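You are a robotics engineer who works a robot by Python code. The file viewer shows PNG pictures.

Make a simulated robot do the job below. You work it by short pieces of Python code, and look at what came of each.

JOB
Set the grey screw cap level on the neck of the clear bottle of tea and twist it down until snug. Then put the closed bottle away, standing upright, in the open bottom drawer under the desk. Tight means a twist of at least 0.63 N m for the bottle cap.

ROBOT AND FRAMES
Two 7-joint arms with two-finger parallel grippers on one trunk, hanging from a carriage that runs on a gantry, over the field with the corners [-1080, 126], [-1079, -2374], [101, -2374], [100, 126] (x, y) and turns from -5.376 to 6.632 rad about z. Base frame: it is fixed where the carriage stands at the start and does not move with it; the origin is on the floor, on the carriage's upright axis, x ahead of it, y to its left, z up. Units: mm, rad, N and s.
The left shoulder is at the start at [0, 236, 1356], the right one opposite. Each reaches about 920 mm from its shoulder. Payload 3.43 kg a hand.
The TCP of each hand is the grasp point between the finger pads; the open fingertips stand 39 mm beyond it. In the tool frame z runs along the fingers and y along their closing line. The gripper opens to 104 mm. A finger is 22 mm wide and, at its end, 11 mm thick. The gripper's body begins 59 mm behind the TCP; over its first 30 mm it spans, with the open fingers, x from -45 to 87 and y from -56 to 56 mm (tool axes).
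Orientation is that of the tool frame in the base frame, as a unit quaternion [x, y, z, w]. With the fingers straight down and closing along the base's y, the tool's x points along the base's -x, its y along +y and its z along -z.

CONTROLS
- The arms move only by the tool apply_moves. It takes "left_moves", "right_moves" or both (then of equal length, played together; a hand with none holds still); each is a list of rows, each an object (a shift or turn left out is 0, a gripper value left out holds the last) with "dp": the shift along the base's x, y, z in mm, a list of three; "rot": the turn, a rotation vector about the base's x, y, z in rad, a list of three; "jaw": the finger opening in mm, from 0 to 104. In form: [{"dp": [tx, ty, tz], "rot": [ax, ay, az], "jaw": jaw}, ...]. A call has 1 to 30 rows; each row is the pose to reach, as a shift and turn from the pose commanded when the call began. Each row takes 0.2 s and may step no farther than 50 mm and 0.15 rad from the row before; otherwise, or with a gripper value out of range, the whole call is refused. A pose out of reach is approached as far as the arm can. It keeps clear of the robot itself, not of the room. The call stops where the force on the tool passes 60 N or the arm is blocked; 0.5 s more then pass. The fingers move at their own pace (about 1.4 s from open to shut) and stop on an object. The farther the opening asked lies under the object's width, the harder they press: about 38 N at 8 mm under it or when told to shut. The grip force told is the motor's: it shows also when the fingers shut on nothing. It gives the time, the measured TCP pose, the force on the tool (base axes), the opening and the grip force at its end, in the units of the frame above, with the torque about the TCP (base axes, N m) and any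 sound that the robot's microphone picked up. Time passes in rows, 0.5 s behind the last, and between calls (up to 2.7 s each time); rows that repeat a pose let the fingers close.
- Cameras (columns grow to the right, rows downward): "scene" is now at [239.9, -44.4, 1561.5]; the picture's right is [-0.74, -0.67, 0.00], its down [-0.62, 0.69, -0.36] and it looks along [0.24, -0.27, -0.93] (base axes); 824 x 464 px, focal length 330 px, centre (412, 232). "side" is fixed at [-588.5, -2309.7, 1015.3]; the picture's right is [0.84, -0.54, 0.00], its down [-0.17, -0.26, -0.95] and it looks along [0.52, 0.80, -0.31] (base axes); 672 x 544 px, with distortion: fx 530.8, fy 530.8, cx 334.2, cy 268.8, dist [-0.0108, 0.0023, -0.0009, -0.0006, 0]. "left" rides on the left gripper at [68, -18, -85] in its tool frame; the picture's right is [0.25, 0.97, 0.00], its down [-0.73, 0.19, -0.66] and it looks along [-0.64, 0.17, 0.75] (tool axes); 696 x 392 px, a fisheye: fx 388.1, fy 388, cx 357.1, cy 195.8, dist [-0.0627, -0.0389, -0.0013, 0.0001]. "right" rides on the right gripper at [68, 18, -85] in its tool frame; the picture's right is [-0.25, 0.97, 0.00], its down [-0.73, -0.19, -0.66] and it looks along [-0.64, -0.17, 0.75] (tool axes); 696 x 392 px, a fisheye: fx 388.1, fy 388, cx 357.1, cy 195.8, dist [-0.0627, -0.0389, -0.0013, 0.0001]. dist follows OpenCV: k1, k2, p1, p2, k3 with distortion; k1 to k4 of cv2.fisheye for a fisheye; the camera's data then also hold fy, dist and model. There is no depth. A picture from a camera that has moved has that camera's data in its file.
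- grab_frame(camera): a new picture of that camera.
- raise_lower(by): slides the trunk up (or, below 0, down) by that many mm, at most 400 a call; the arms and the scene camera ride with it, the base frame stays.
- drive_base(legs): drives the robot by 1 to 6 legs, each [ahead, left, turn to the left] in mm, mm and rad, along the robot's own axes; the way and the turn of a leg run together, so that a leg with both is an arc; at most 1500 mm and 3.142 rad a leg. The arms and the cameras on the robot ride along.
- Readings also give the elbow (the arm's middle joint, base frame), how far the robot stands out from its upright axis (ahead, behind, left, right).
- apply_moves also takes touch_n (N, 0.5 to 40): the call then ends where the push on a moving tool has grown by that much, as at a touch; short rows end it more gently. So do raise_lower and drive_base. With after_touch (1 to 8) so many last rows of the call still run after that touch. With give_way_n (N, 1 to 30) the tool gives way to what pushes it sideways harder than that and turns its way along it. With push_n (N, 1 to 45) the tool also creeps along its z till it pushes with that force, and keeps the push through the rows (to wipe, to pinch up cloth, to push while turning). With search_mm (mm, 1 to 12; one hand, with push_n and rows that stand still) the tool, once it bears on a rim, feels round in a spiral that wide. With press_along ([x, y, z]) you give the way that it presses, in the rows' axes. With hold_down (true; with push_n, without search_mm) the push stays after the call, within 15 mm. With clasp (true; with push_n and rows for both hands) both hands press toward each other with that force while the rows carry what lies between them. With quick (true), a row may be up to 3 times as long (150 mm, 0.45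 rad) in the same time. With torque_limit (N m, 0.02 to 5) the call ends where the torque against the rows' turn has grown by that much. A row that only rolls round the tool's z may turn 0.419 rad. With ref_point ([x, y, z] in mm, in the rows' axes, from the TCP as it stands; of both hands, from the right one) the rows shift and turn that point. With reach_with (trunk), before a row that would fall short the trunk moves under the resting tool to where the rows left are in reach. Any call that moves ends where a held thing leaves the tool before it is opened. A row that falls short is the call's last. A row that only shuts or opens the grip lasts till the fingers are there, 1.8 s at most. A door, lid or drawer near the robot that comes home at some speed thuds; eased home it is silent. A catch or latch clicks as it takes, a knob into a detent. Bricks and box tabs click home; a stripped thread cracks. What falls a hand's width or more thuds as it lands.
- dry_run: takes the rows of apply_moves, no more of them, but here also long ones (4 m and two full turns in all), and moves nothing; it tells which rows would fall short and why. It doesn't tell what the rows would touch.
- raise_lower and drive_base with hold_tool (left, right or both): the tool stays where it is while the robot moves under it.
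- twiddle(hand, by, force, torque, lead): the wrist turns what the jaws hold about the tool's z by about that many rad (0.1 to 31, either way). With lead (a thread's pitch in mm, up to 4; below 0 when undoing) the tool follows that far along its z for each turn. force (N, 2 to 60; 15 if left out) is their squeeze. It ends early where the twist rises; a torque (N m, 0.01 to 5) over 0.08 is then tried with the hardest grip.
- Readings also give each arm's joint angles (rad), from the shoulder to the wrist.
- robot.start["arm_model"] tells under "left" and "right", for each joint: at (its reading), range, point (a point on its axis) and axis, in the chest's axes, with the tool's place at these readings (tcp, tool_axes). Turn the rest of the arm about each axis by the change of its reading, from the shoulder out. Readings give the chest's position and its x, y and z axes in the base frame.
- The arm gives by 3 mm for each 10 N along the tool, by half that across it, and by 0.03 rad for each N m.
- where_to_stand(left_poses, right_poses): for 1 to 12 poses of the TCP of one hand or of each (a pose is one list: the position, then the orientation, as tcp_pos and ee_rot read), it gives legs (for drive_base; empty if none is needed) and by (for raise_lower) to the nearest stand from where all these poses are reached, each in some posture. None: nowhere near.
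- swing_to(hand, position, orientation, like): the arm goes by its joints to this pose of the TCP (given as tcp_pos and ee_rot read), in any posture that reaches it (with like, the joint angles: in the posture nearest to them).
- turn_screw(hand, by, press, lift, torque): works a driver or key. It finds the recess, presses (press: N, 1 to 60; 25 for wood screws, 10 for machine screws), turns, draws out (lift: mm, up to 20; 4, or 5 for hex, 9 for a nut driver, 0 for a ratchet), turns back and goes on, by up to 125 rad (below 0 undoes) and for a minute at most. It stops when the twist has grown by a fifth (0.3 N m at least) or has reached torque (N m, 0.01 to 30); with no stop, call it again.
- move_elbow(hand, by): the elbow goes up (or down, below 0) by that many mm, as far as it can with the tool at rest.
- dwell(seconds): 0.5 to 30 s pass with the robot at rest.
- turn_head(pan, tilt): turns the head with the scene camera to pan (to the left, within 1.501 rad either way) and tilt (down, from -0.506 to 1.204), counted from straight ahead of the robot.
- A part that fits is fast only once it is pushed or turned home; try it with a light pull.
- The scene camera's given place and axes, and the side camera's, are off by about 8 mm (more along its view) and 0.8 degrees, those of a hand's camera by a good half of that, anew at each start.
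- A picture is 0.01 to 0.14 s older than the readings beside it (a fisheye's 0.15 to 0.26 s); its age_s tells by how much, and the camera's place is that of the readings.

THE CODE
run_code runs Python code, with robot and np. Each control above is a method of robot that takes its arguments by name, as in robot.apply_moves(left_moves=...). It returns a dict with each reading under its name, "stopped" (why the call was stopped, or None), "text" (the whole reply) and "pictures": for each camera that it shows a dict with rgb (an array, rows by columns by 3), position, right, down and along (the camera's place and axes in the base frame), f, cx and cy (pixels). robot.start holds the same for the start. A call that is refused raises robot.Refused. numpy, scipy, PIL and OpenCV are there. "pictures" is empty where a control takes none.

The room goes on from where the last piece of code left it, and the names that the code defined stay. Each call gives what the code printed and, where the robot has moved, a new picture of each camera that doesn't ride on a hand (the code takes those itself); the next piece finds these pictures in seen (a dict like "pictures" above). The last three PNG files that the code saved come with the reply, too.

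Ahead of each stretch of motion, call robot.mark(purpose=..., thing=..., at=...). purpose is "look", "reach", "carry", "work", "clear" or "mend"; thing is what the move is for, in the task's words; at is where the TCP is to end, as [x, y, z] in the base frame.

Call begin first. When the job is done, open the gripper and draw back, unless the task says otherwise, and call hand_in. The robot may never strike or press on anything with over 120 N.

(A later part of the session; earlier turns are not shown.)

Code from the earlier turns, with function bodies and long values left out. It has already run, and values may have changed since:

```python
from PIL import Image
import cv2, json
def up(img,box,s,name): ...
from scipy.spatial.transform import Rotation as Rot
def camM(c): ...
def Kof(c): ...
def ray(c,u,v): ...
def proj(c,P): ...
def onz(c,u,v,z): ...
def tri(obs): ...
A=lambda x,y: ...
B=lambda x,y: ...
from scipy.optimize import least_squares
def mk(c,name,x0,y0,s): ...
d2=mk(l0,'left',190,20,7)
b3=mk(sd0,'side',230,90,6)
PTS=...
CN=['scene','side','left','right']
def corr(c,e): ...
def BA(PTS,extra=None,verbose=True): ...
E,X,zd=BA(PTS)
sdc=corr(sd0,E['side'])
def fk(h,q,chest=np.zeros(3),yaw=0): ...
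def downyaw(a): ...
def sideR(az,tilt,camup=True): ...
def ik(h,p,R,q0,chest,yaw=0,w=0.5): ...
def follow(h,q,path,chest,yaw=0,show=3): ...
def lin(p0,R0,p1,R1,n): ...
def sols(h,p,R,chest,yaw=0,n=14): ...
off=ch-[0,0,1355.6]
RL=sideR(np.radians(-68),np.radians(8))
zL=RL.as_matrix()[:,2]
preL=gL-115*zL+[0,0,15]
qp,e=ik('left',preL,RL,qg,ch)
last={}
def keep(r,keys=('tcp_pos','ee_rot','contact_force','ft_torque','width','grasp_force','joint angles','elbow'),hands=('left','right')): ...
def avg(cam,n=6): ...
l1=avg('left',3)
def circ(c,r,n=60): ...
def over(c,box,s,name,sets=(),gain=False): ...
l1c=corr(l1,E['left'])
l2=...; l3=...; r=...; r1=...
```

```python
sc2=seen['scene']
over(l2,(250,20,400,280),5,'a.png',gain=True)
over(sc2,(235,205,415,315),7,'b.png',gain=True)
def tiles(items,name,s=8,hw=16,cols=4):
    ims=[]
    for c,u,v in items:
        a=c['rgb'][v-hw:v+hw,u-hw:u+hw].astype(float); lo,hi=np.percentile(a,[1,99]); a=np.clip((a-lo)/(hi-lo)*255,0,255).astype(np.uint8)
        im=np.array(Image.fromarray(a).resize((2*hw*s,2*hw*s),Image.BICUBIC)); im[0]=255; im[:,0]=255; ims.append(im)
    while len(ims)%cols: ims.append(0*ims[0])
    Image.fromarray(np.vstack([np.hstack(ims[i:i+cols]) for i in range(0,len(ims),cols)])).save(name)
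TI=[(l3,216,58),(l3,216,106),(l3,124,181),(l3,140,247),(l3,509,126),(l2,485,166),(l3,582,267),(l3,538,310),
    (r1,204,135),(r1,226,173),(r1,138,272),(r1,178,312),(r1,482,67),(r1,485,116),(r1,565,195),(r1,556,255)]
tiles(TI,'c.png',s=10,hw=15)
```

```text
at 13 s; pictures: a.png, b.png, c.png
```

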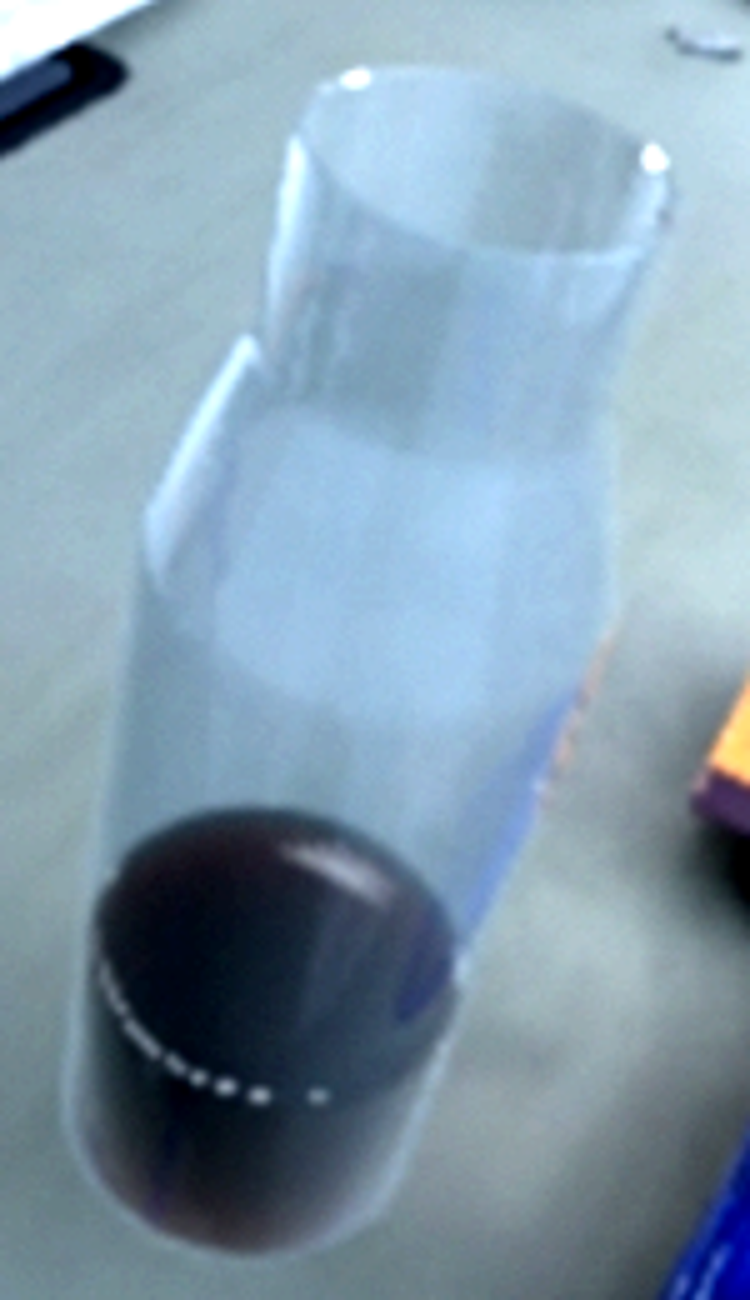

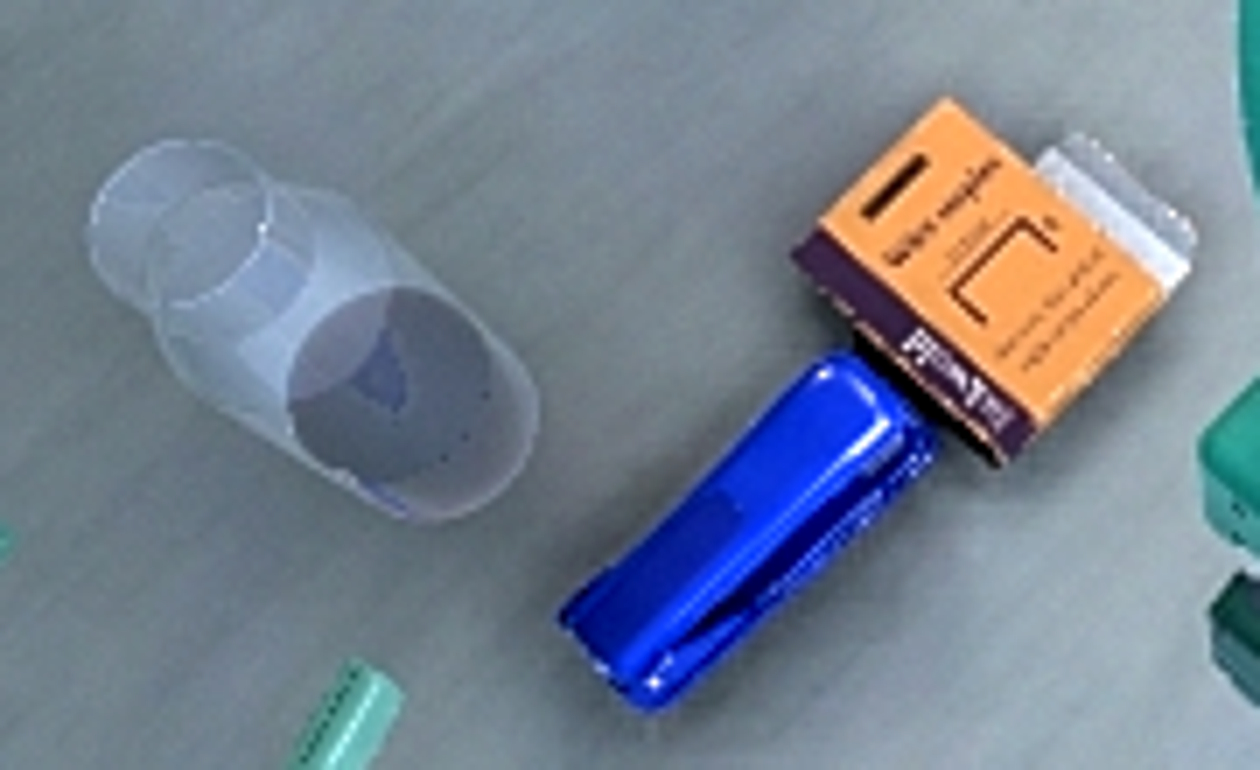

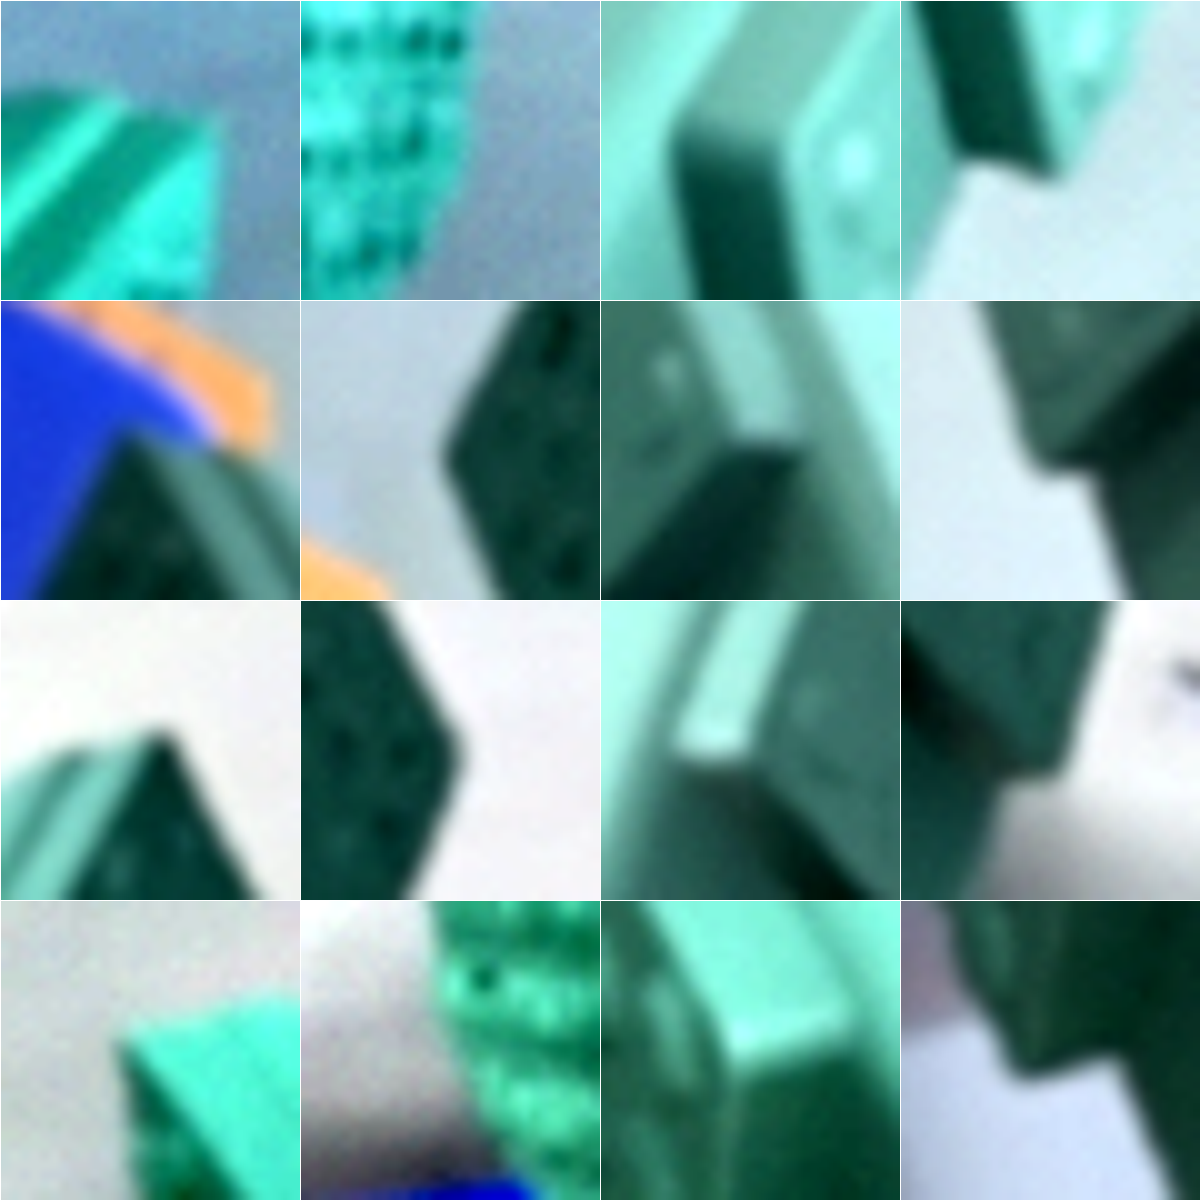

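```python
tp=[(220,124),(466,185),(780,145),(1060,185),(124,424),(438,458),(735,446),(1035,475),(168,724),(468,755),(750,762),(1060,780),(118,1036),(452,1062),(732,1065),(1020,1088)]
PADS=[]
for i,((c,u,v),(x,y)) in enumerate(zip(TI,tp)):
    uu=u-15+(x-300*(i%4)+.5)/10-.5; vv=v-15+(y-300*(i//4)+.5)/10-.5
    h='left' if i<8 else 'right'; PADS.append((h,l3 if i<8 else r1,uu,vv,[1,-1][i%2],[-1,1][(i//4)%2],(i%4)//2))
POSE={h:(np.array(last[h+'_tcp_pos']),Rot.from_quat(last[h+'_ee_rot'])) for h in('left','right')}
for h,c in(('left',l3),('right',r1)): print(h,POSE[h][1].inv().apply(c['position']-POSE[h][0]))
e2=mk(l2,'left',250,20,5); s2=mk(sc2,'scene',235,205,7); f2=mk(l2,'left',0,0,2); f3=mk(l3,'left',0,0,2); g1=mk(r1,'right',0,0,2); f1=mk(l1,'left',0,0,1.5); e1=mk(l1,'left',445,60,14); e1b=mk(l1,'left',150,0,5)
P2={k:(t,list(o)) for k,(t,o) in PTS.items() if k not in('mouth','tea')}
P2['fbot']=(None,P2['fbot'][1][:2])
P2['box1'][1].extend([s2(948,94),f2(815,288),f3(880,154),g1(761,443),f1(506,165)])
P2['box2'][1].extend([s2(790,255),f2(780,357),f3(850,212),g1(890,414),f1(467,212)])
P2['box3'][1].extend([s2(1003,467),g1(862,252)])
P2['box4']=(None,[s2(1167,297),f2(958,360),g1(709,284),f1(614,214),f3(1042,239)])
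P2['staple'][1].extend([f2(782,57),g1(396,613),f1(522,18),('scene',sc2,424.5,102.5)])
P2['stain'][1].extend([f2(1090,134),f1(770,72),('scene',sc2,594,115.5)])
P2['captop']=(None,[e1(520,355),g1(266,328)])
CIR={
'mouth':[e2(*p) for p in[(296,125),(320,87),(420,67),(530,85),(620,125),(672,190),(640,250),(570,262),(480,252),(400,228),(330,180)]]+[s2(*p) for p in[(88,235),(115,170),(185,141),(250,165),(270,215),(240,275),(175,305),(110,285)]]+[d2(*p) for p in[(250,700),(290,615),(380,582),(490,620),(542,720),(500,820),(410,856),(300,815)]],
'tea':[e2(*p) for p in[(96,930),(140,850),(255,806),(370,845),(452,940),(440,1040),(318,1097),(226,1087),(140,1042)]]+[f3(*p) for p in[(570,215),(600,178),(650,167),(720,190),(762,235),(735,283),(680,289),(615,273)]]+[s2(*p) for p in[(288,400),(320,320),(400,286),(465,310),(486,393),(447,457)]]+[d2(*p) for p in[(422,345),(460,430),(580,482),(690,440),(470,230)]]+[e1b(*p) for p in[(250,692),(330,678),(420,700),(470,750)]],
'base':[e2(*p) for p in[(62,1110),(90,1190),(160,1245),(245,1262),(330,1245),(390,1205)]]+[f3(*p) for p in[(550,325),(575,370),(640,398),(690,390),(718,367)]]+[s2(*p) for p in[(540,410),(520,475),(470,515),(420,521)]]+[d2(*p) for p in[(540,140),(630,113),(720,145),(775,230)]],
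}
def BA2(PTS,CIR,C0,E0=None,verbose=True,extra=None):
    names=list(PTS); X0=np.array([tri([o[1:] for o in PTS[n][1]])[0] for n in names]); cn_=list(CIR)
    views={}
    for o in [o for n in names for o in PTS[n][1]]+[o for n in cn_ for o in CIR[n]]: views[id(o[1])]=(o[0],o[1])
    vk=list(views); nv=len(vk)
    def unpack(x):
        i=29; V=x[i:i+6*nv].reshape(-1,6); i+=6*nv; C=x[i:i+4*len(cn_)].reshape(-1,4); i+=4*len(cn_)
        return dict(zip(CN,x[:24].reshape(4,6))),x[24],x[25:29],V,dict(zip(cn_,C)),dict(zip(names,x[i:].reshape(-1,3)))
    loc={}
    def lray(o):
        k=(id(o[1]),o[2],o[3])
        if k not in loc: loc[k]=camM(o[1])@ray(*o[1:4])[1]
        return loc[k]
    def f(x,parts=False):
        E,zd,pad,V,C,X=unpack(x); r=[]; out={}
        cams={}
        for k,v in zip(vk,V):
            c=corr(views[k][1],E[views[k][0]]+v); cams[k]=(c['position'],camM(c),c['f'])
        def res(cam,o,P):
            d=cam[1]@(P-cam[0]); return (d/np.linalg.norm(d)-lray(o))*cam[2]
        for n in CN:
            k=1 if n in('scene','side') else 0.55
            r+=list(E[n]/(k*np.array([4.5,4.5,7,.009,.009,.009])))
        r+=list((V/np.array([.4,.4,.4,.001,.001,.001])).ravel())
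        for n in names:
            t,obs=PTS[n]; rr=[res(cams[id(o[1])],o,X[n]) for o in obs]; out[n]=[round(float(np.linalg.norm(a)),1) for a in rr]; r+=list(np.ravel(rr)/0.6)
            if t=='desk': r.append((X[n][2]-zd)/0.5)
            if t=='desk3': r.append((X[n][2]-zd-3)/2)
            if t=='floor': r.append(X[n][2]/1)
        for n in cn_:
            rr=[]
            for o in CIR[n]:
                cam=cams[id(o[1])]; d=cam[1].T@lray(o); P=cam[0]+d*(C[n][2]-cam[0][2])/d[2]; w=P[:2]-C[n][:2]; rad=np.linalg.norm(w); w=w/rad
                Q=np.r_[C[n][:2]+w*C[n][3],C[n][2]]; nn=np.cross(np.array([-w[1],w[0],0]),d); nn/=np.linalg.norm(nn); v=Q-cam[0]
                rr.append(nn@v/np.linalg.norm(v)*cam[2])
            out[n]=np.round(rr,1); r+=list(np.array(rr)/0.8)
        rr=[]
        for o in PADS:
            h,c,u,v,sx,sy,b=o; cc=corr(c,E[h]); P=POSE[h][0]+POSE[h][1].apply([sx*pad[0],sy*pad[1],pad[2+b]])
            rr.append(res((cc['position'],camM(cc),cc['f']),o,P))
        out['pads']=np.linalg.norm(rr,axis=1).round(1); r+=list(np.ravel(rr)/0.9); r+=[(pad[1]-52)/0.5,(pad[2]-39)/1.]
        r+=list((C['mouth']-C['tea'])[:2]/.3)+list((C['mouth']-C['base'])[:2]/.3)+[(C['base'][2]-zd-1)/1]
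        r.append((X['ftop1'][2]-X['ftop2'][2])); r+=list((X['ftop1']-X['fbot'])[:2]/1.5)
        if extra: r+=list(extra(X,C,zd))
        return out if parts else np.array(r)
    x0=np.r_[np.zeros(24) if E0 is None else np.ravel([E0[n] for n in CN]),752,11,52,39,-15,np.zeros(6*nv),np.ravel([C0[n] for n in cn_]),X0.ravel()]
    s=least_squares(f,x0,x_scale='jac',loss='soft_l1',f_scale=2,max_nfev=25)
    sd=np.sqrt(np.diag(np.linalg.inv(s.jac.T@s.jac)))
    E,zd,pad,V,C,X=unpack(s.x); sE,szd,_,_,sC,sX=unpack(sd); out=f(s.x,True)
    print('cost',s.cost,len(s.fun),'zd',zd,szd,'pad',pad,out['pads'])
    for n in CN: print(n,E[n][:3],np.degrees(E[n][3:]),sE[n][:3])
    for n in cn_: print(n,C[n].round(1),sC[n].round(1),out[n])
    if verbose:
        for n in names: print(n,X[n].round(1),sX[n].round(1),out[n])
    return E,X,zd,C
E,X,zd,C=BA2(P2,CIR,{'mouth':[644,-9,944,20.5],'tea':[644,-9,802,27],'base':[644,-9,753,29]},E)
```

```text
left [ 68.873 -16.094 -85.544]
right [ 67.471  18.6   -85.365]
cost 109.99193529702566 456 zd 751.6949423879238 1.163991003411283 pad [ 10.629  52.558  37.004 -31.917] [0.8 1.6 1.8 0.6 0.2 0.2 1.4 0.1 0.4 0.1 0.8 0.8 0.8 0.8 0.2 0.7]
scene [-1.167 -1.54  11.81 ] [0.846 0.55  1.169] [2.701 2.292 2.417]
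side [0.647 0.513 1.046] [-0.206 -0.02   0.086] [3.942 3.556 4.988]
left [-5.316  3.595  6.473] [-0.43  -0.285  0.119] [0.207 0.534 0.907]
right [ 4.448 -0.535  0.087] [ 0.076 -0.036 -0.132] [0.283 0.589 0.965]
mouth [646.4 -10.  940.8  21.5] [0.5 0.6 0.6 0.2] [ 0.2  0.5  0.2  0.2  0.4 -1.1 -0.2  0.   0.2  0.5 -0.5 -0.2 -0.1 -0.8 -0.9 -0.2 -0.1 -0.2 -0.2 -0.4  0.1  0.5  0.7  0.  -0.2  0.5  0.3]
tea [646.2 -10.2 799.1  29.5] [0.5 0.6 0.8 0.2] [-0.5 -0.8  0.3 -1.2 -0.8 -0.2 -1.6 -1.4 -0.1  0.4 -0.7  1.   0.1  1.6  1.3  0.1  1.3  0.   0.2  0.1 -0.1 -0.4 -0.   0.6  0.3 -0.2 -0.6  0.5  0.4
  0.4  0.3 -0.5]
base [646.4  -9.9 752.9  31. ] [0.5 0.6 1.1 0.4] [ 0.5  1.2  1.   0.  -0.2  1.1 -0.9 -0.7  0.  -0.6 -0.5 -0.1  0.1  0.2 -0.  -0.1  0.3  0.  -0.2]
p1a [  379.7 -1015.6   751.4] [1.9 3.8 1.3] [0.4, 0.8, 0.7]
p1b [  382.5 -1160.    751.7] [2.  4.  1.2] [0.1, 0.1, 0.2]
p1c [  591.  -1150.1   751.9] [2.2 3.8 1.3] [0.2, 0.4, 0.8]
p1d [  587.1 -1005.9   751.8] [2.  3.5 1.3] [0.3, 0.2, 0.5]
p2a [  375.  -1194.1   751.6] [2.7 4.3 1.2] [0.2, 0.2]
p2b [  367.5 -1338.1   751.7] [3.  4.5 1.2] [0.2, 0.1]
p2d [  584.8 -1206.7   751.8] [2.2 3.9 1.3] [0.5, 0.3, 0.5]
p3a [  344.5 -1403.    751.7] [3.2 4.5 1.2] [0.1, 0.2]
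stain [ 394.7 -794.9  751.6] [1.3 2.8 1.2] [0.2, 0.2, 0.4, 0.6, 0.5, 0.5]
staple [ 743.8 -524.9  752.7] [1.4 2.1 1.5] [0.3, 0.6, 0.9, 0.4, 1.4, 0.5, 0.3]
ftop1 [  -68.3 -1270.4   279.1] [2.9 4.  2.7] [0.1, 0.2]
ftop2 [  -66.4 -1683.9   279.2] [3.5 4.2 2.7] [0.1, 0.0]
fbot [  -67.8 -1270.5    47.2] [3.1 4.1 3.6] [0.9, 0.1]
h1 [  315.1 -1391.9   370.1] [3.4 4.1 2.5] [0.3, 0.1]
h2 [  314.8 -1555.5   370.3] [3.8 4.2 2.7] [0.0, 0.0]
mug [ 451.  -937.2  847.3] [2.3 4.1 2.2] [0.2, 0.1]
knob [ 785.4 -678.8  830.6] [2.7 3.4 2.7] [0.2, 0.2]
tile [ 336.6 -941.2   -0.1] [2.9 3.3 1. ] [0.1, 0.1]
box1 [ 605.  -190.5  764.8] [0.6 0.9 1. ] [0.2, 1.1, 0.6, 1.2, 0.2, 0.9, 1.7, 0.4]
box2 [ 602.5 -120.5  765.7] [0.6 0.8 0.9] [0.5, 0.8, 0.8, 0.2, 1.4, 0.6, 0.9, 1.2]
box3 [ 507.5 -120.7  756.2] [2.1 0.8 3.6] [0.4, 0.9, 0.6, 0.5]
box4 [ 508.6 -194.   763.5] [0.7 0.8 1. ] [0.9, 1.0, 5.8, 1.9, 0.2]
captop [ 451.7 -421.2  775.5] [1.1 2.3 1.9] [0.5, 0.3]
at 13 s; pictures: none, as the robot has not moved
```

```python
def pose(h): return np.array(last[h+'_tcp_pos']),Rot.from_quat(last[h+'_ee_rot'])
def ease(n,a=0.25):
    t=(np.arange(n)+.5)/n; v=np.minimum(1,np.minimum(t,1-t)/a); s=np.cumsum(v); return s/s[-1]
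def row(dp,rot=(0,0,0),jaw=None):
    d={'dp':[float(a) for a in dp],'rot':[float(a) for a in rot]}
    if jaw is not None: d['jaw']=float(jaw)
    return d
def chk(rows):
    P=np.array([[0,0,0]]+[r['dp'] for r in rows]); Q=Rot.from_rotvec([[0,0,0]]+[r['rot'] for r in rows])
    return len(rows),np.linalg.norm(np.diff(P,axis=0),axis=1).max().round(1),(Q[1:]*Q[:-1].inv()).magnitude().max().round(3)
BOT=np.array([646.4,-10.0]); CAP=np.array([451.7,-421.2])
pL,QL=pose('left'); pR,QR=pose('right')
gL=np.r_[BOT,834]-6*zL
n=19; s=ease(n,0.14); sl=np.r_[ease(12),np.ones(n-12)]
lrows=[row((gL-pL)*t) for t in sl]
tR=np.r_[CAP,850]
rrows=[row((tR-pR)*t,[0,0,2.4*t],78) for t in s]
print(chk(lrows),chk(rrows)); print(robot.dry_run(left_moves=lrows,right_moves=rrows)['text'])
```

```text
(19, np.float64(12.9), np.float64(0.0)) (19, np.float64(18.1), np.float64(0.146))
every row is in reach
at 13 s; pictures: scene, side
```

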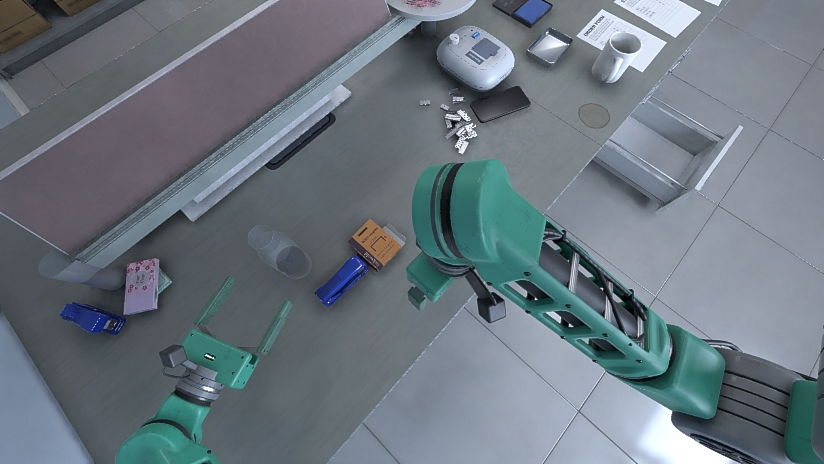

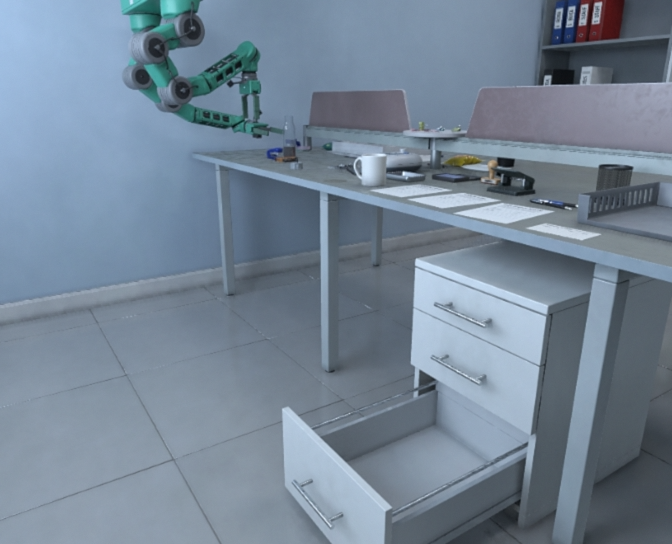

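```python
for i in range(11,n): lrows[i]['jaw']=76.0
robot.mark(purpose='reach',thing='grey screw cap',at=[451.7,-421.2,794])
r=keep(robot.apply_moves(left_moves=lrows,right_moves=rrows))
l4=avg('left',3); r2=avg('right',3)
l4c=corr(l4,E['left']); r2c=corr(r2,E['right'])
over(l4c,(0,0,696,392),2,'a.png',[circ(np.r_[BOT,799.1],29.5),circ(np.r_[BOT,753],31)])
over(r2c,(0,0,696,392),2,'b.png',[circ(np.r_[CAP,775.5],25),circ(np.r_[CAP,751.7],25)])
```

```text
t: 17.2
left_tcp_pos: [643.0, -4.7, 835.9]
left_ee_rot: [0.626, -0.423, 0.544, 0.365]
left_contact_force: [-1.0, 0.3, 0.1]
left_ft_torque: [-0.02, -0.02, 0.01]
left_width: 76.1
left_grasp_force: 0.1
left_joint angles: [-0.094, -0.141, 0.96, 0.469, 1.911, -1.264, 1.674]
left_elbow: [212.0, 227.0, 1006.1]
right_tcp_pos: [450.5, -421.3, 851.3]
right_ee_rot: [0.932, -0.362, -0.001, -0.001]
right_contact_force: [-0.4, 0.9, -0.2]
right_ft_torque: [-0.03, 0.01, -0.02]
right_width: 78.1
right_grasp_force: 0.0
right_joint angles: [0.48, -0.735, 1.442, 1.056, 2.368, 2.199, -0.513]
right_elbow: [119.0, -249.6, 1030.2]
left joints allow a turn about the tool's z of: [4.887, -1.396]
right joints allow a turn about the tool's z of: [3.665, -2.443]
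trunk travel left (down, up): [-267.0, 373.0]
robot x, y, heading: [95.6, 2.5, -0.001]
stands out: [608.0, 185.0, 313.0, 507.0]
chest position: [95.0, -0.2, 1250.3]
chest axes: [[1.0, 0.0, 0.0001], [0.0, 1.0, -0.0001], [-0.0001, 0.0001, 1.0]]
head pan, tilt: [-0.84, 1.201]
at 17 s; pictures: scene, side, a.png, b.png
```

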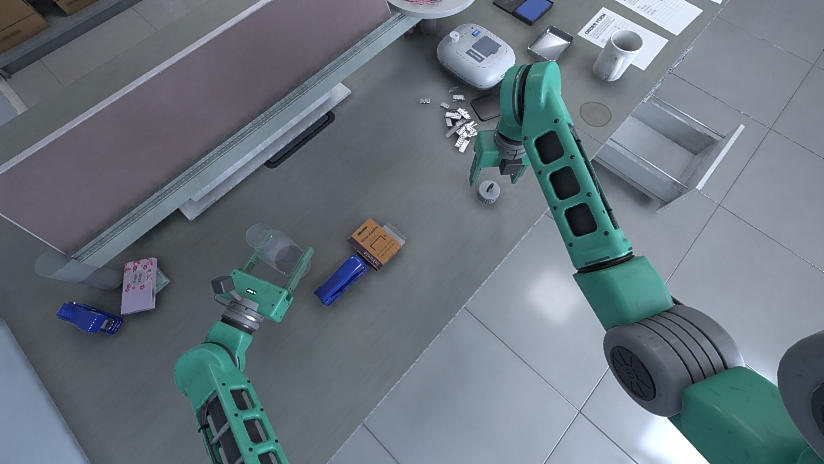

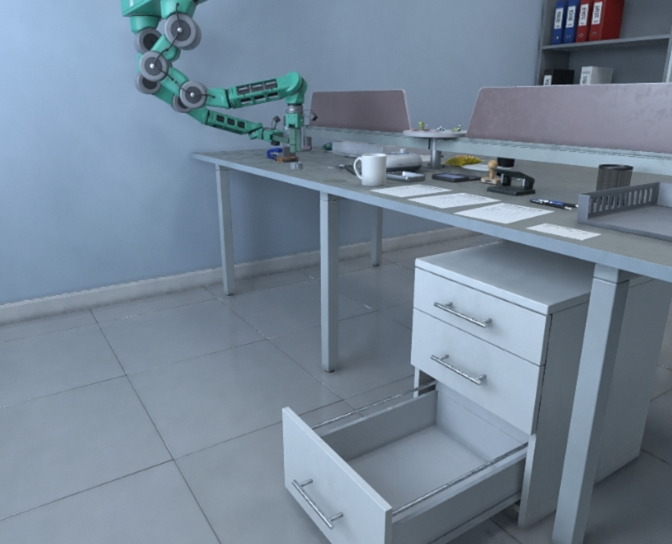

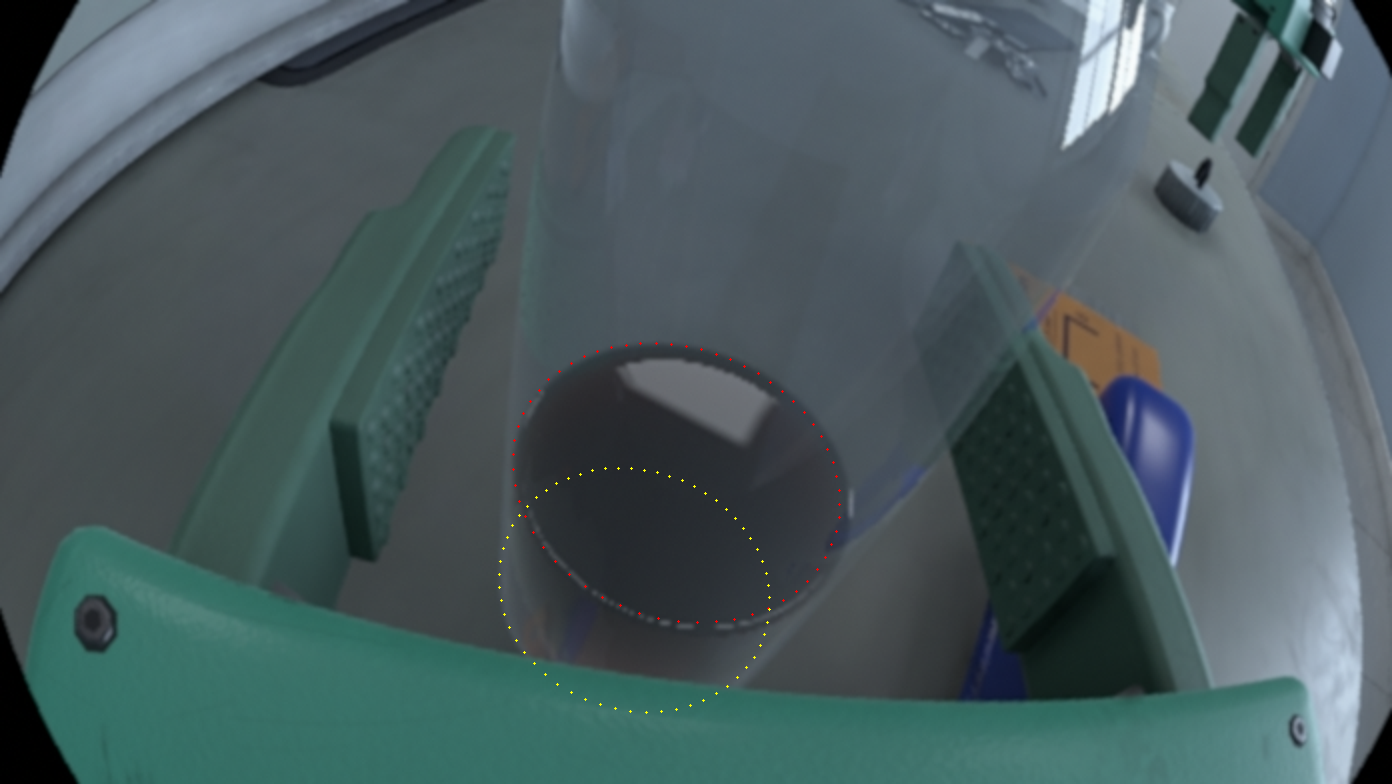

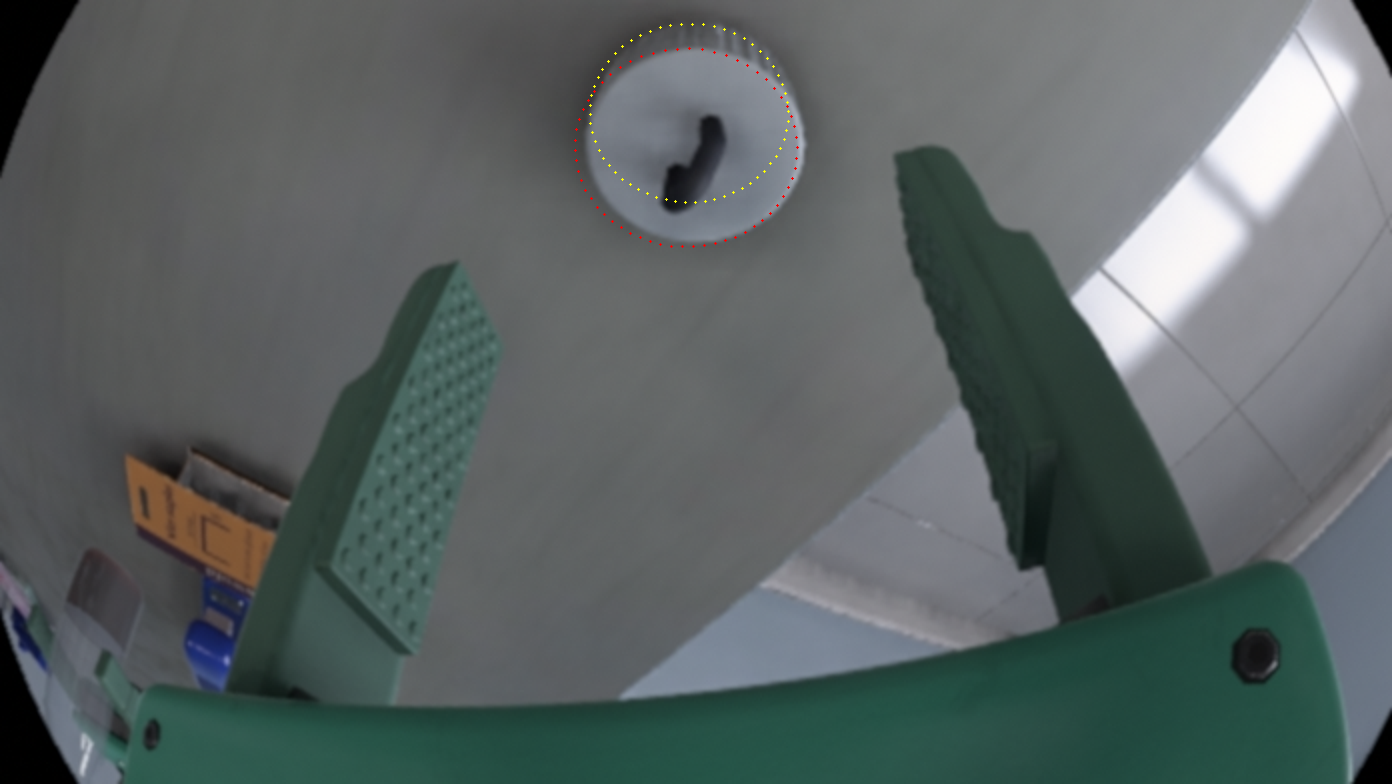

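```python
def edgefit(c,cen,rad,rng_=3,ang=None,sign=-1,n=24,ch=None):
    g=c['rgb'].astype(np.float32).mean(2) if ch is None else ch; pts=[]
    from scipy.ndimage import map_coordinates,gaussian_filter1d
    for a in (np.linspace(0,2*np.pi,n,endpoint=False) if ang is None else ang):
        rr=np.linspace(rad-rng_,rad+rng_,61); P=np.array(cen)+np.c_[rr*np.cos(a),rr*np.sin(a),0*rr]; uv=proj(c,P)
        v=map_coordinates(g,[uv[:,1],uv[:,0]],order=3); d=gaussian_filter1d(v,3,order=1)*sign; k=np.argmax(d)
        if 2<k<58: pts.append((uv[k,0],uv[k,1],d[k]))
    return np.array(pts)
ep=edgefit(r2c,np.r_[onz(r2c,347,72,775.5)],24.5); print(ep.round(1))
r1c=corr(r1,E['right'])
over(r1c,(105,125,170,190),14,'a.png',[circ(np.r_[onz(r2c,347,72,775.5)],24.5),circ(np.r_[onz(r2c,347,72,775.5)[:2],zd],24.5)],gain=True)
g2=mk(r2,'right',0,0,2); f4=mk(l4,'left',0,0,2)
CIR['captop']=[('right',r2,u,v) for u,v,_ in ep[::2]]+[e1(*p) for p in[(335,255),(400,212),(620,305),(705,430),(640,500),(520,450),(400,365)]]
CIR['capbot']=[e1(*p) for p in[(255,430),(320,520),(420,590),(520,625)]]
CIR['tea']+= [f4(*p) for p in[(513,460),(535,398),(600,352),(660,342),(760,372),(830,440),(851,500),(790,607),(720,627),(640,615),(560,565)]]
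P2['box1'][1].append(g2(124,454)); P2['box4']=(None,[o for o in P2['box4'][1] if o[0]!='right'])
C0=dict(C); C0['captop']=[450,-422,775,24.5]; C0['capbot']=[450,-422,752,24.5]
ex=lambda X,C,zd: np.r_[(X['captop']-C['captop'][:3])/0.7,(C['captop']-C['capbot'])[[0,1,3]]/0.4,(C['capbot'][2]-zd)/0.3]
E,X,zd,C=BA2(P2,CIR,C0,E,verbose=False,extra=ex)
```

```text
[[298.9  45.9   2.8]
 [294.8  58.4   3.6]
 [292.6  71.    3.4]
 [295.   83.4   2.5]
 [299.8  95.1   3. ]
 [307.9 105.2   2.4]
 [318.8 112.9   2.5]
 [331.3 118.3   2.1]
 [345.1 120.2   2.6]
 [359.  119.7   3. ]
 [372.1 115.2   3.1]
 [383.8 108.4   3.8]
 [392.9  98.8   4.4]
 [398.9  87.4   5.7]
 [401.5  75.    7.8]
 [400.8  62.2   6.2]
 [396.6  49.8   4.7]
 [387.4  39.6   4.3]
 [376.7  31.    2.2]
 [363.3  26.    3.1]
 [349.1  23.7   3.2]
 [334.9  25.2   3.2]
 [321.5  29.7   3. ]
 [309.8  36.9   2.5]]
cost 110.2717741827459 509 zd 751.8177975870228 0.9077731604886319 pad [ 10.689  52.831  37.903 -31.353] [1.  1.7 1.8 0.7 0.2 0.3 1.5 0.2 0.5 0.2 0.7 1.1 0.7 0.8 0.  0.7]
scene [-2.354 -0.558 12.958] [0.823 0.518 1.131] [2.774 2.294 2.328]
side [-0.037  0.493  2.288] [-0.222  0.005  0.112] [3.911 3.528 4.824]
left [-5.395  3.108  6.536] [-0.403 -0.32   0.104] [0.194 0.434 0.709]
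right [ 4.397 -1.022 -0.039] [ 0.078 -0.064 -0.177] [0.255 0.488 0.769]
mouth [645.7  -9.5 941.5  21.4] [0.4 0.5 0.6 0.2] [ 0.3  0.5  0.2  0.2  0.3 -1.2 -0.3 -0.   0.1  0.5 -0.4 -0.2 -0.1 -0.8 -0.9 -0.2 -0.1 -0.2 -0.2 -0.2  0.3  0.6  0.7 -0.1 -0.3  0.5  0.3]
tea [645.5  -9.6 800.5  29.6] [0.4 0.6 0.6 0.2] [-0.8 -1.1  0.1 -1.4 -1.1 -0.6 -2.  -1.8 -0.4  0.1 -1.1  0.6 -0.3  0.9  0.9 -0.2  1.1 -0.1  0.2  0.1 -0.1 -0.5 -0.2  0.5  0.2 -0.4 -0.9  0.4  0.2
  0.2  0.1 -0.7  1.3  0.4 -0.2  0.2 -0.5 -0.   1.5  0.7  0.  -0.6 -0.1]
base [645.7  -9.5 753.9  30.7] [0.4 0.6 1.  0.4] [ 0.6  1.2  0.9 -0.  -0.2  1.2 -0.7 -0.9 -0.3 -0.7 -0.3 -0.1  0.   0.2 -0.   0.   0.4  0.1 -0.1]
captop [ 450.9 -423.3  774.3   24.6] [0.5 0.6 0.8 0.2] [ 1.7 -0.  -0.4 -0.4 -0.3 -0.   0.1 -0.1  0.7 -0.1 -0.7 -0.9  0.2  1.3  1.4  0.3  1.3  0.2 -0.2]
capbot [ 450.9 -423.2  751.8   24.7] [0.6 0.7 0.9 0.4] [0.5 0.2 0.3 0.1]
at 17 s; pictures: a.png
```

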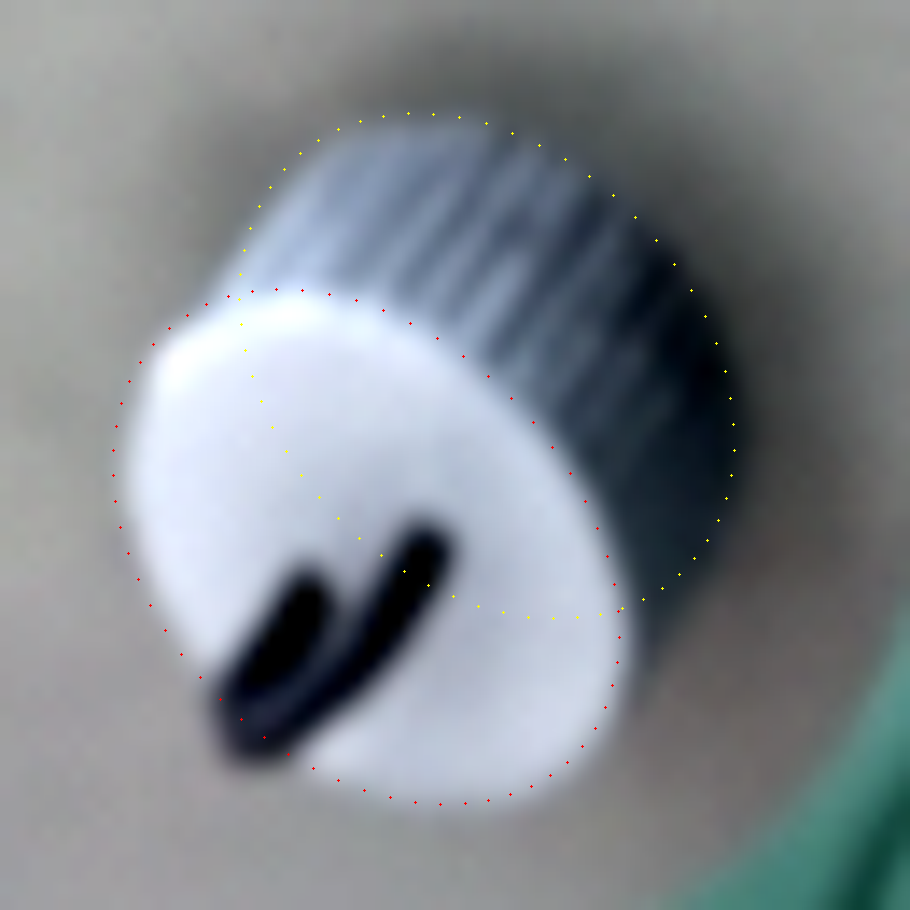

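```python
CAP=C['captop'][:2].copy(); BOT=C['mouth'][:2].copy()
d=np.array([0.1,-2.0,-56.8])
rrows=[row(d*t,jaw=66) for t in ease(6,0.35)]+[row(d,jaw=36)]*3
lrows=[row([0,0,0],jaw=48)]*len(rrows)
r=keep(robot.apply_moves(left_moves=lrows,right_moves=rrows))
l5=avg('left',3); r3=avg('right',3)
l5c=corr(l5,E['left']); r3c=corr(r3,E['right'])
over(l5c,(0,0,696,392),2,'a.png',[circ(np.r_[BOT,800.5],29.6),circ(np.r_[BOT,753],31)])
over(r3c,(200,40,500,280),4,'b.png',[circ(np.r_[CAP,774.5],24.6),circ(np.r_[CAP,751.7],24.6)])
```

```text
t: 20.3
left_tcp_pos: [643.1, -4.9, 835.9]
left_ee_rot: [0.625, -0.424, 0.544, 0.366]
left_contact_force: [0.0, 0.4, 0.0]
left_mean force: [-0.12, -0.18, 0.16]
left_ft_torque: [0.03, -0.03, 0.0]
left_width: 60.6
left_grasp_force: 38.0
left_joint angles: [-0.094, -0.14, 0.969, 0.45, 1.916, -1.264, 1.663]
left_elbow: [216.9, 223.2, 1006.5]
right_tcp_pos: [450.8, -421.8, 793.1]
right_ee_rot: [0.932, -0.362, -0.001, -0.001]
right_contact_force: [-0.1, -0.4, 0.2]
right_mean force: [-0.41, 0.13, -0.03]
right_ft_torque: [0.01, 0.01, -0.02]
right_width: 48.0
right_grasp_force: 37.8
right_joint angles: [0.483, -0.686, 1.323, 1.005, 2.473, 2.016, -0.412]
right_elbow: [114.0, -244.3, 1017.1]
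left joints allow a turn about the tool's z of: [4.887, -1.396]
right joints allow a turn about the tool's z of: [3.491, -2.618]
trunk travel left (down, up): [-267.0, 373.0]
robot x, y, heading: [95.6, 2.5, -0.001]
stands out: [600.0, 180.0, 313.0, 508.0]
chest position: [94.3, -0.3, 1250.4]
chest axes: [[1.0, 0.0, 0.0], [0.0, 1.0, 0.0], [0.0, 0.0, 1.0]]
head pan, tilt: [-0.84, 1.201]
at 20 s; pictures: scene, side, a.png, b.png
```

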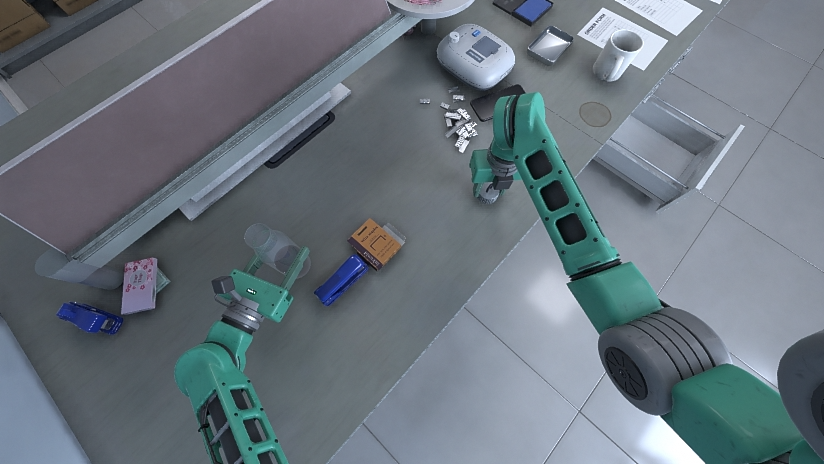

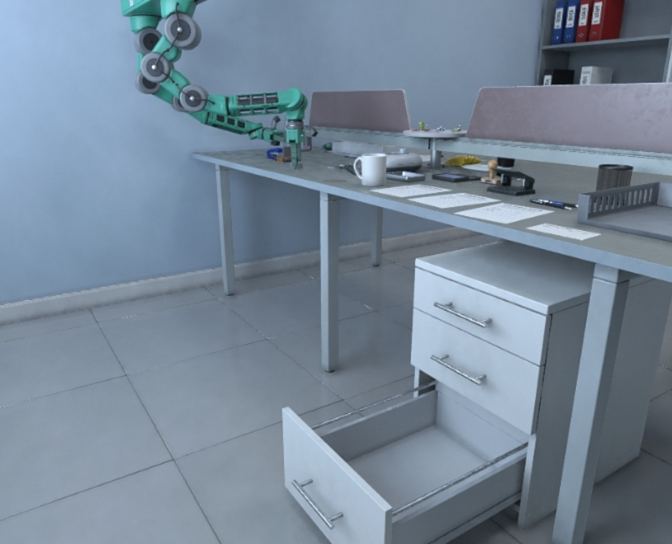

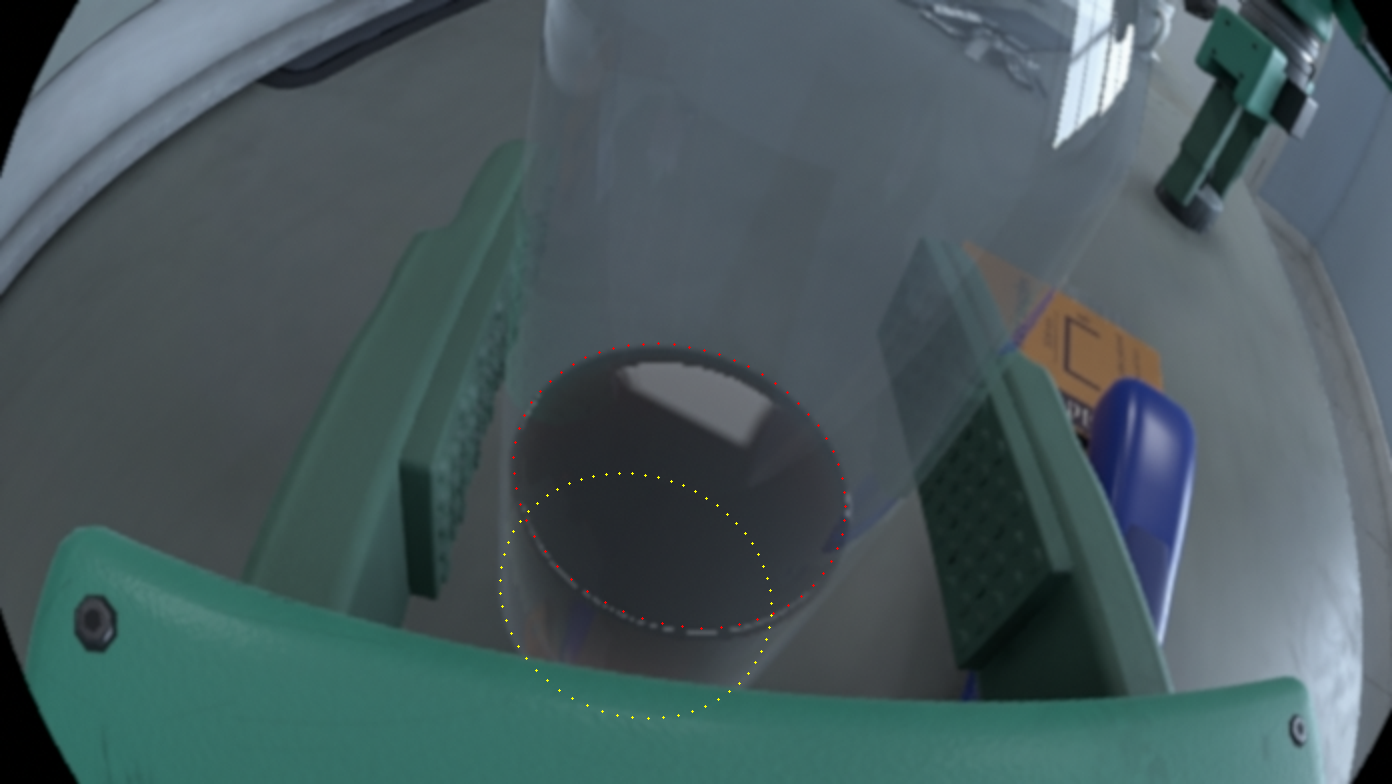

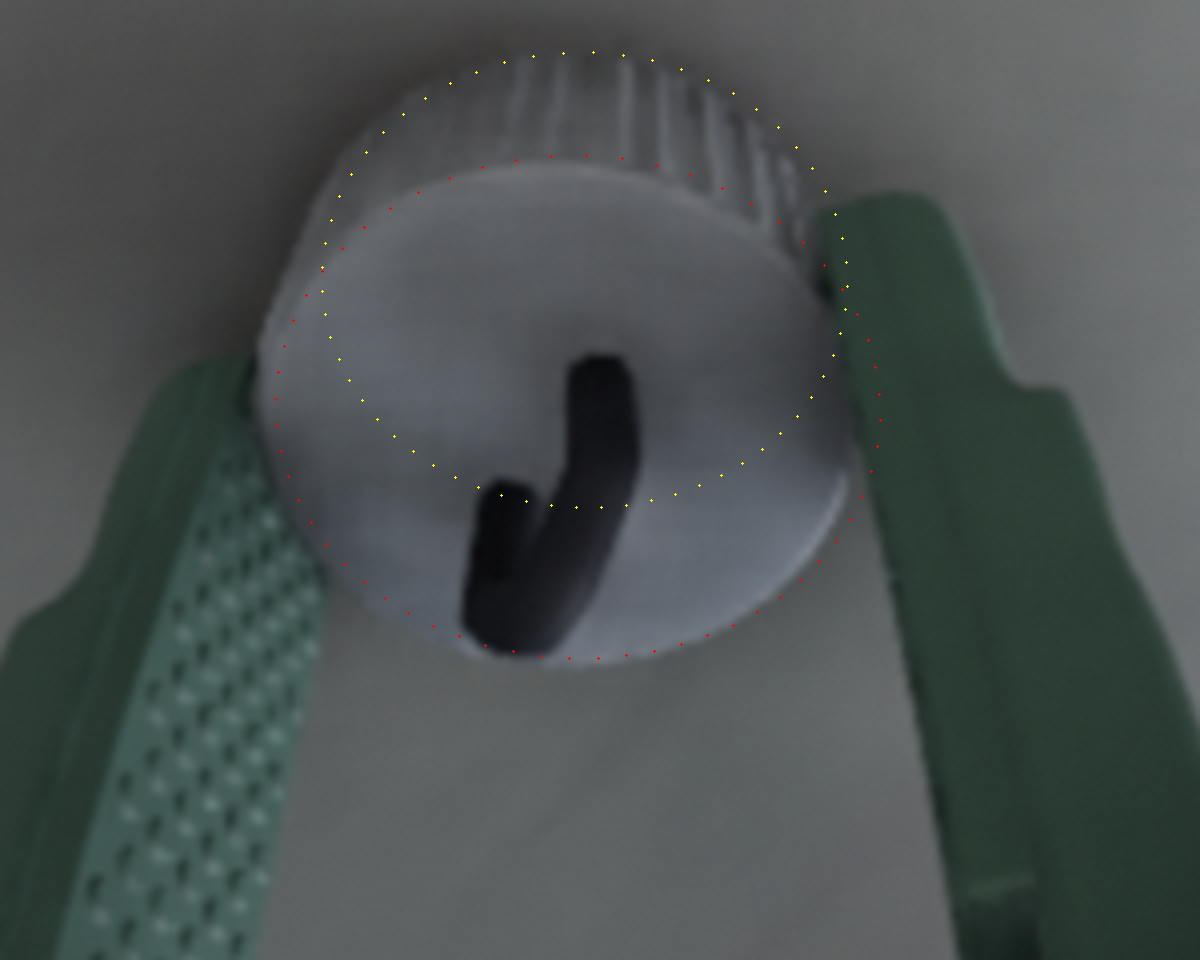

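```python
pR,QR=pose('right')
g3=mk(r3c,'right',200,40,4)
def fitcirc(obs,z,r=None):
    P=np.array([onz(o[1],o[2],o[3],z)[:2] for o in obs])
    f=(lambda x:np.linalg.norm(P-x[:2],axis=1)-(x[2] if r is None else r))
    s=least_squares(f,np.r_[P.mean(0),22]); return s.x,s.fun.round(2)
cc,res=fitcirc([g3(*p) for p in[(257,390),(285,300),(400,198),(560,161),(700,192),(800,270),(848,480),(770,600),(600,667),(470,655),(350,595)]],774.5)
capT=QR.inv().apply(np.r_[cc[:2],774.5]-pR); print(cc,res,capT)
n=24; s=ease(n,0.125); T=np.r_[BOT+[1,0],1030]-pR
def sm(t): t=np.clip(t,0,1); return t*t*(3-2*t)
tt=np.arange(1,n+1)/n
rrows=[row(np.r_[T[:2]*sm((t-0.06)/0.94),T[2]*sm(t/0.72)],[0,0,3.1*a]) for t,a in zip(tt,s)]
print(chk(rrows)); dr=robot.dry_run(right_moves=rrows)['text']; print(dr)
if 'every row' in dr:
    robot.mark(purpose='carry',thing='grey screw cap',at=[646,-9.5,972])
    r=keep(robot.apply_moves(right_moves=rrows))
    r4=avg('right',6); r4c=corr(r4,E['right']); l6=avg('left',3); l6c=corr(l6,E['left'])
    over(r4c,(230,0,470,220),5,'a.png',[circ(np.r_[BOT,941.5],21.4),circ(np.r_[BOT,800.5],29.6)],gain=True)
    over(l6c,(0,0,696,392),2,'b.png',[circ(np.r_[BOT,800.5],29.6),circ(np.r_[BOT,753],31)])
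    sc3=avg('scene',3); over(corr(sc3,E['scene']),(200,190,330,300),8,'c.png',[circ(np.r_[BOT,941.5],21.4)])
```

```text
[ 451.865 -421.63    24.839] [-0.16  0.01 -0.07  0.16  0.23 -0.09 -0.37  0.1   0.24  0.02 -0.07] [ 0.719 -0.823 18.599]
(24, np.float64(35.1), np.float64(0.148))
every row is in reach
t: 25.4
left_tcp_pos: [643.1, -4.9, 835.9]
left_ee_rot: [0.625, -0.424, 0.544, 0.365]
left_contact_force: [0.8, -1.2, -0.3]
left_ft_torque: [0.03, -0.04, -0.04]
left_width: 60.6
left_grasp_force: 38.1
left_joint angles: [-0.094, -0.127, 0.923, 0.49, 1.913, -1.264, 1.67]
left_elbow: [212.7, 224.6, 1009.6]
right_tcp_pos: [646.9, -11.4, 1030.0]
right_ee_rot: [0.381, 0.925, 0.0, 0.0]
right_contact_force: [-0.6, 0.6, -0.3]
right_ft_torque: [0.03, -0.02, -0.01]
right_width: 48.6
right_grasp_force: 37.9
right_joint angles: [-0.386, 0.454, 1.196, 0.253, 2.197, 2.447, -2.916]
right_elbow: [304.8, -152.1, 1157.9]
right joints allow a turn about the tool's z of: [6.283, -0.175]
trunk travel left (down, up): [-267.0, 373.0]
robot x, y, heading: [95.6, 2.5, -0.001]
stands out: [614.0, 99.0, 313.0, 328.0]
chest position: [93.3, -0.5, 1253.7]
chest axes: [[1.0, 0.0, 0.0], [0.0, 1.0, 0.0], [0.0, 0.0, 1.0]]
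head pan, tilt: [-0.84, 1.201]
at 25 s; pictures: scene, side, a.png, b.png, c.png
```

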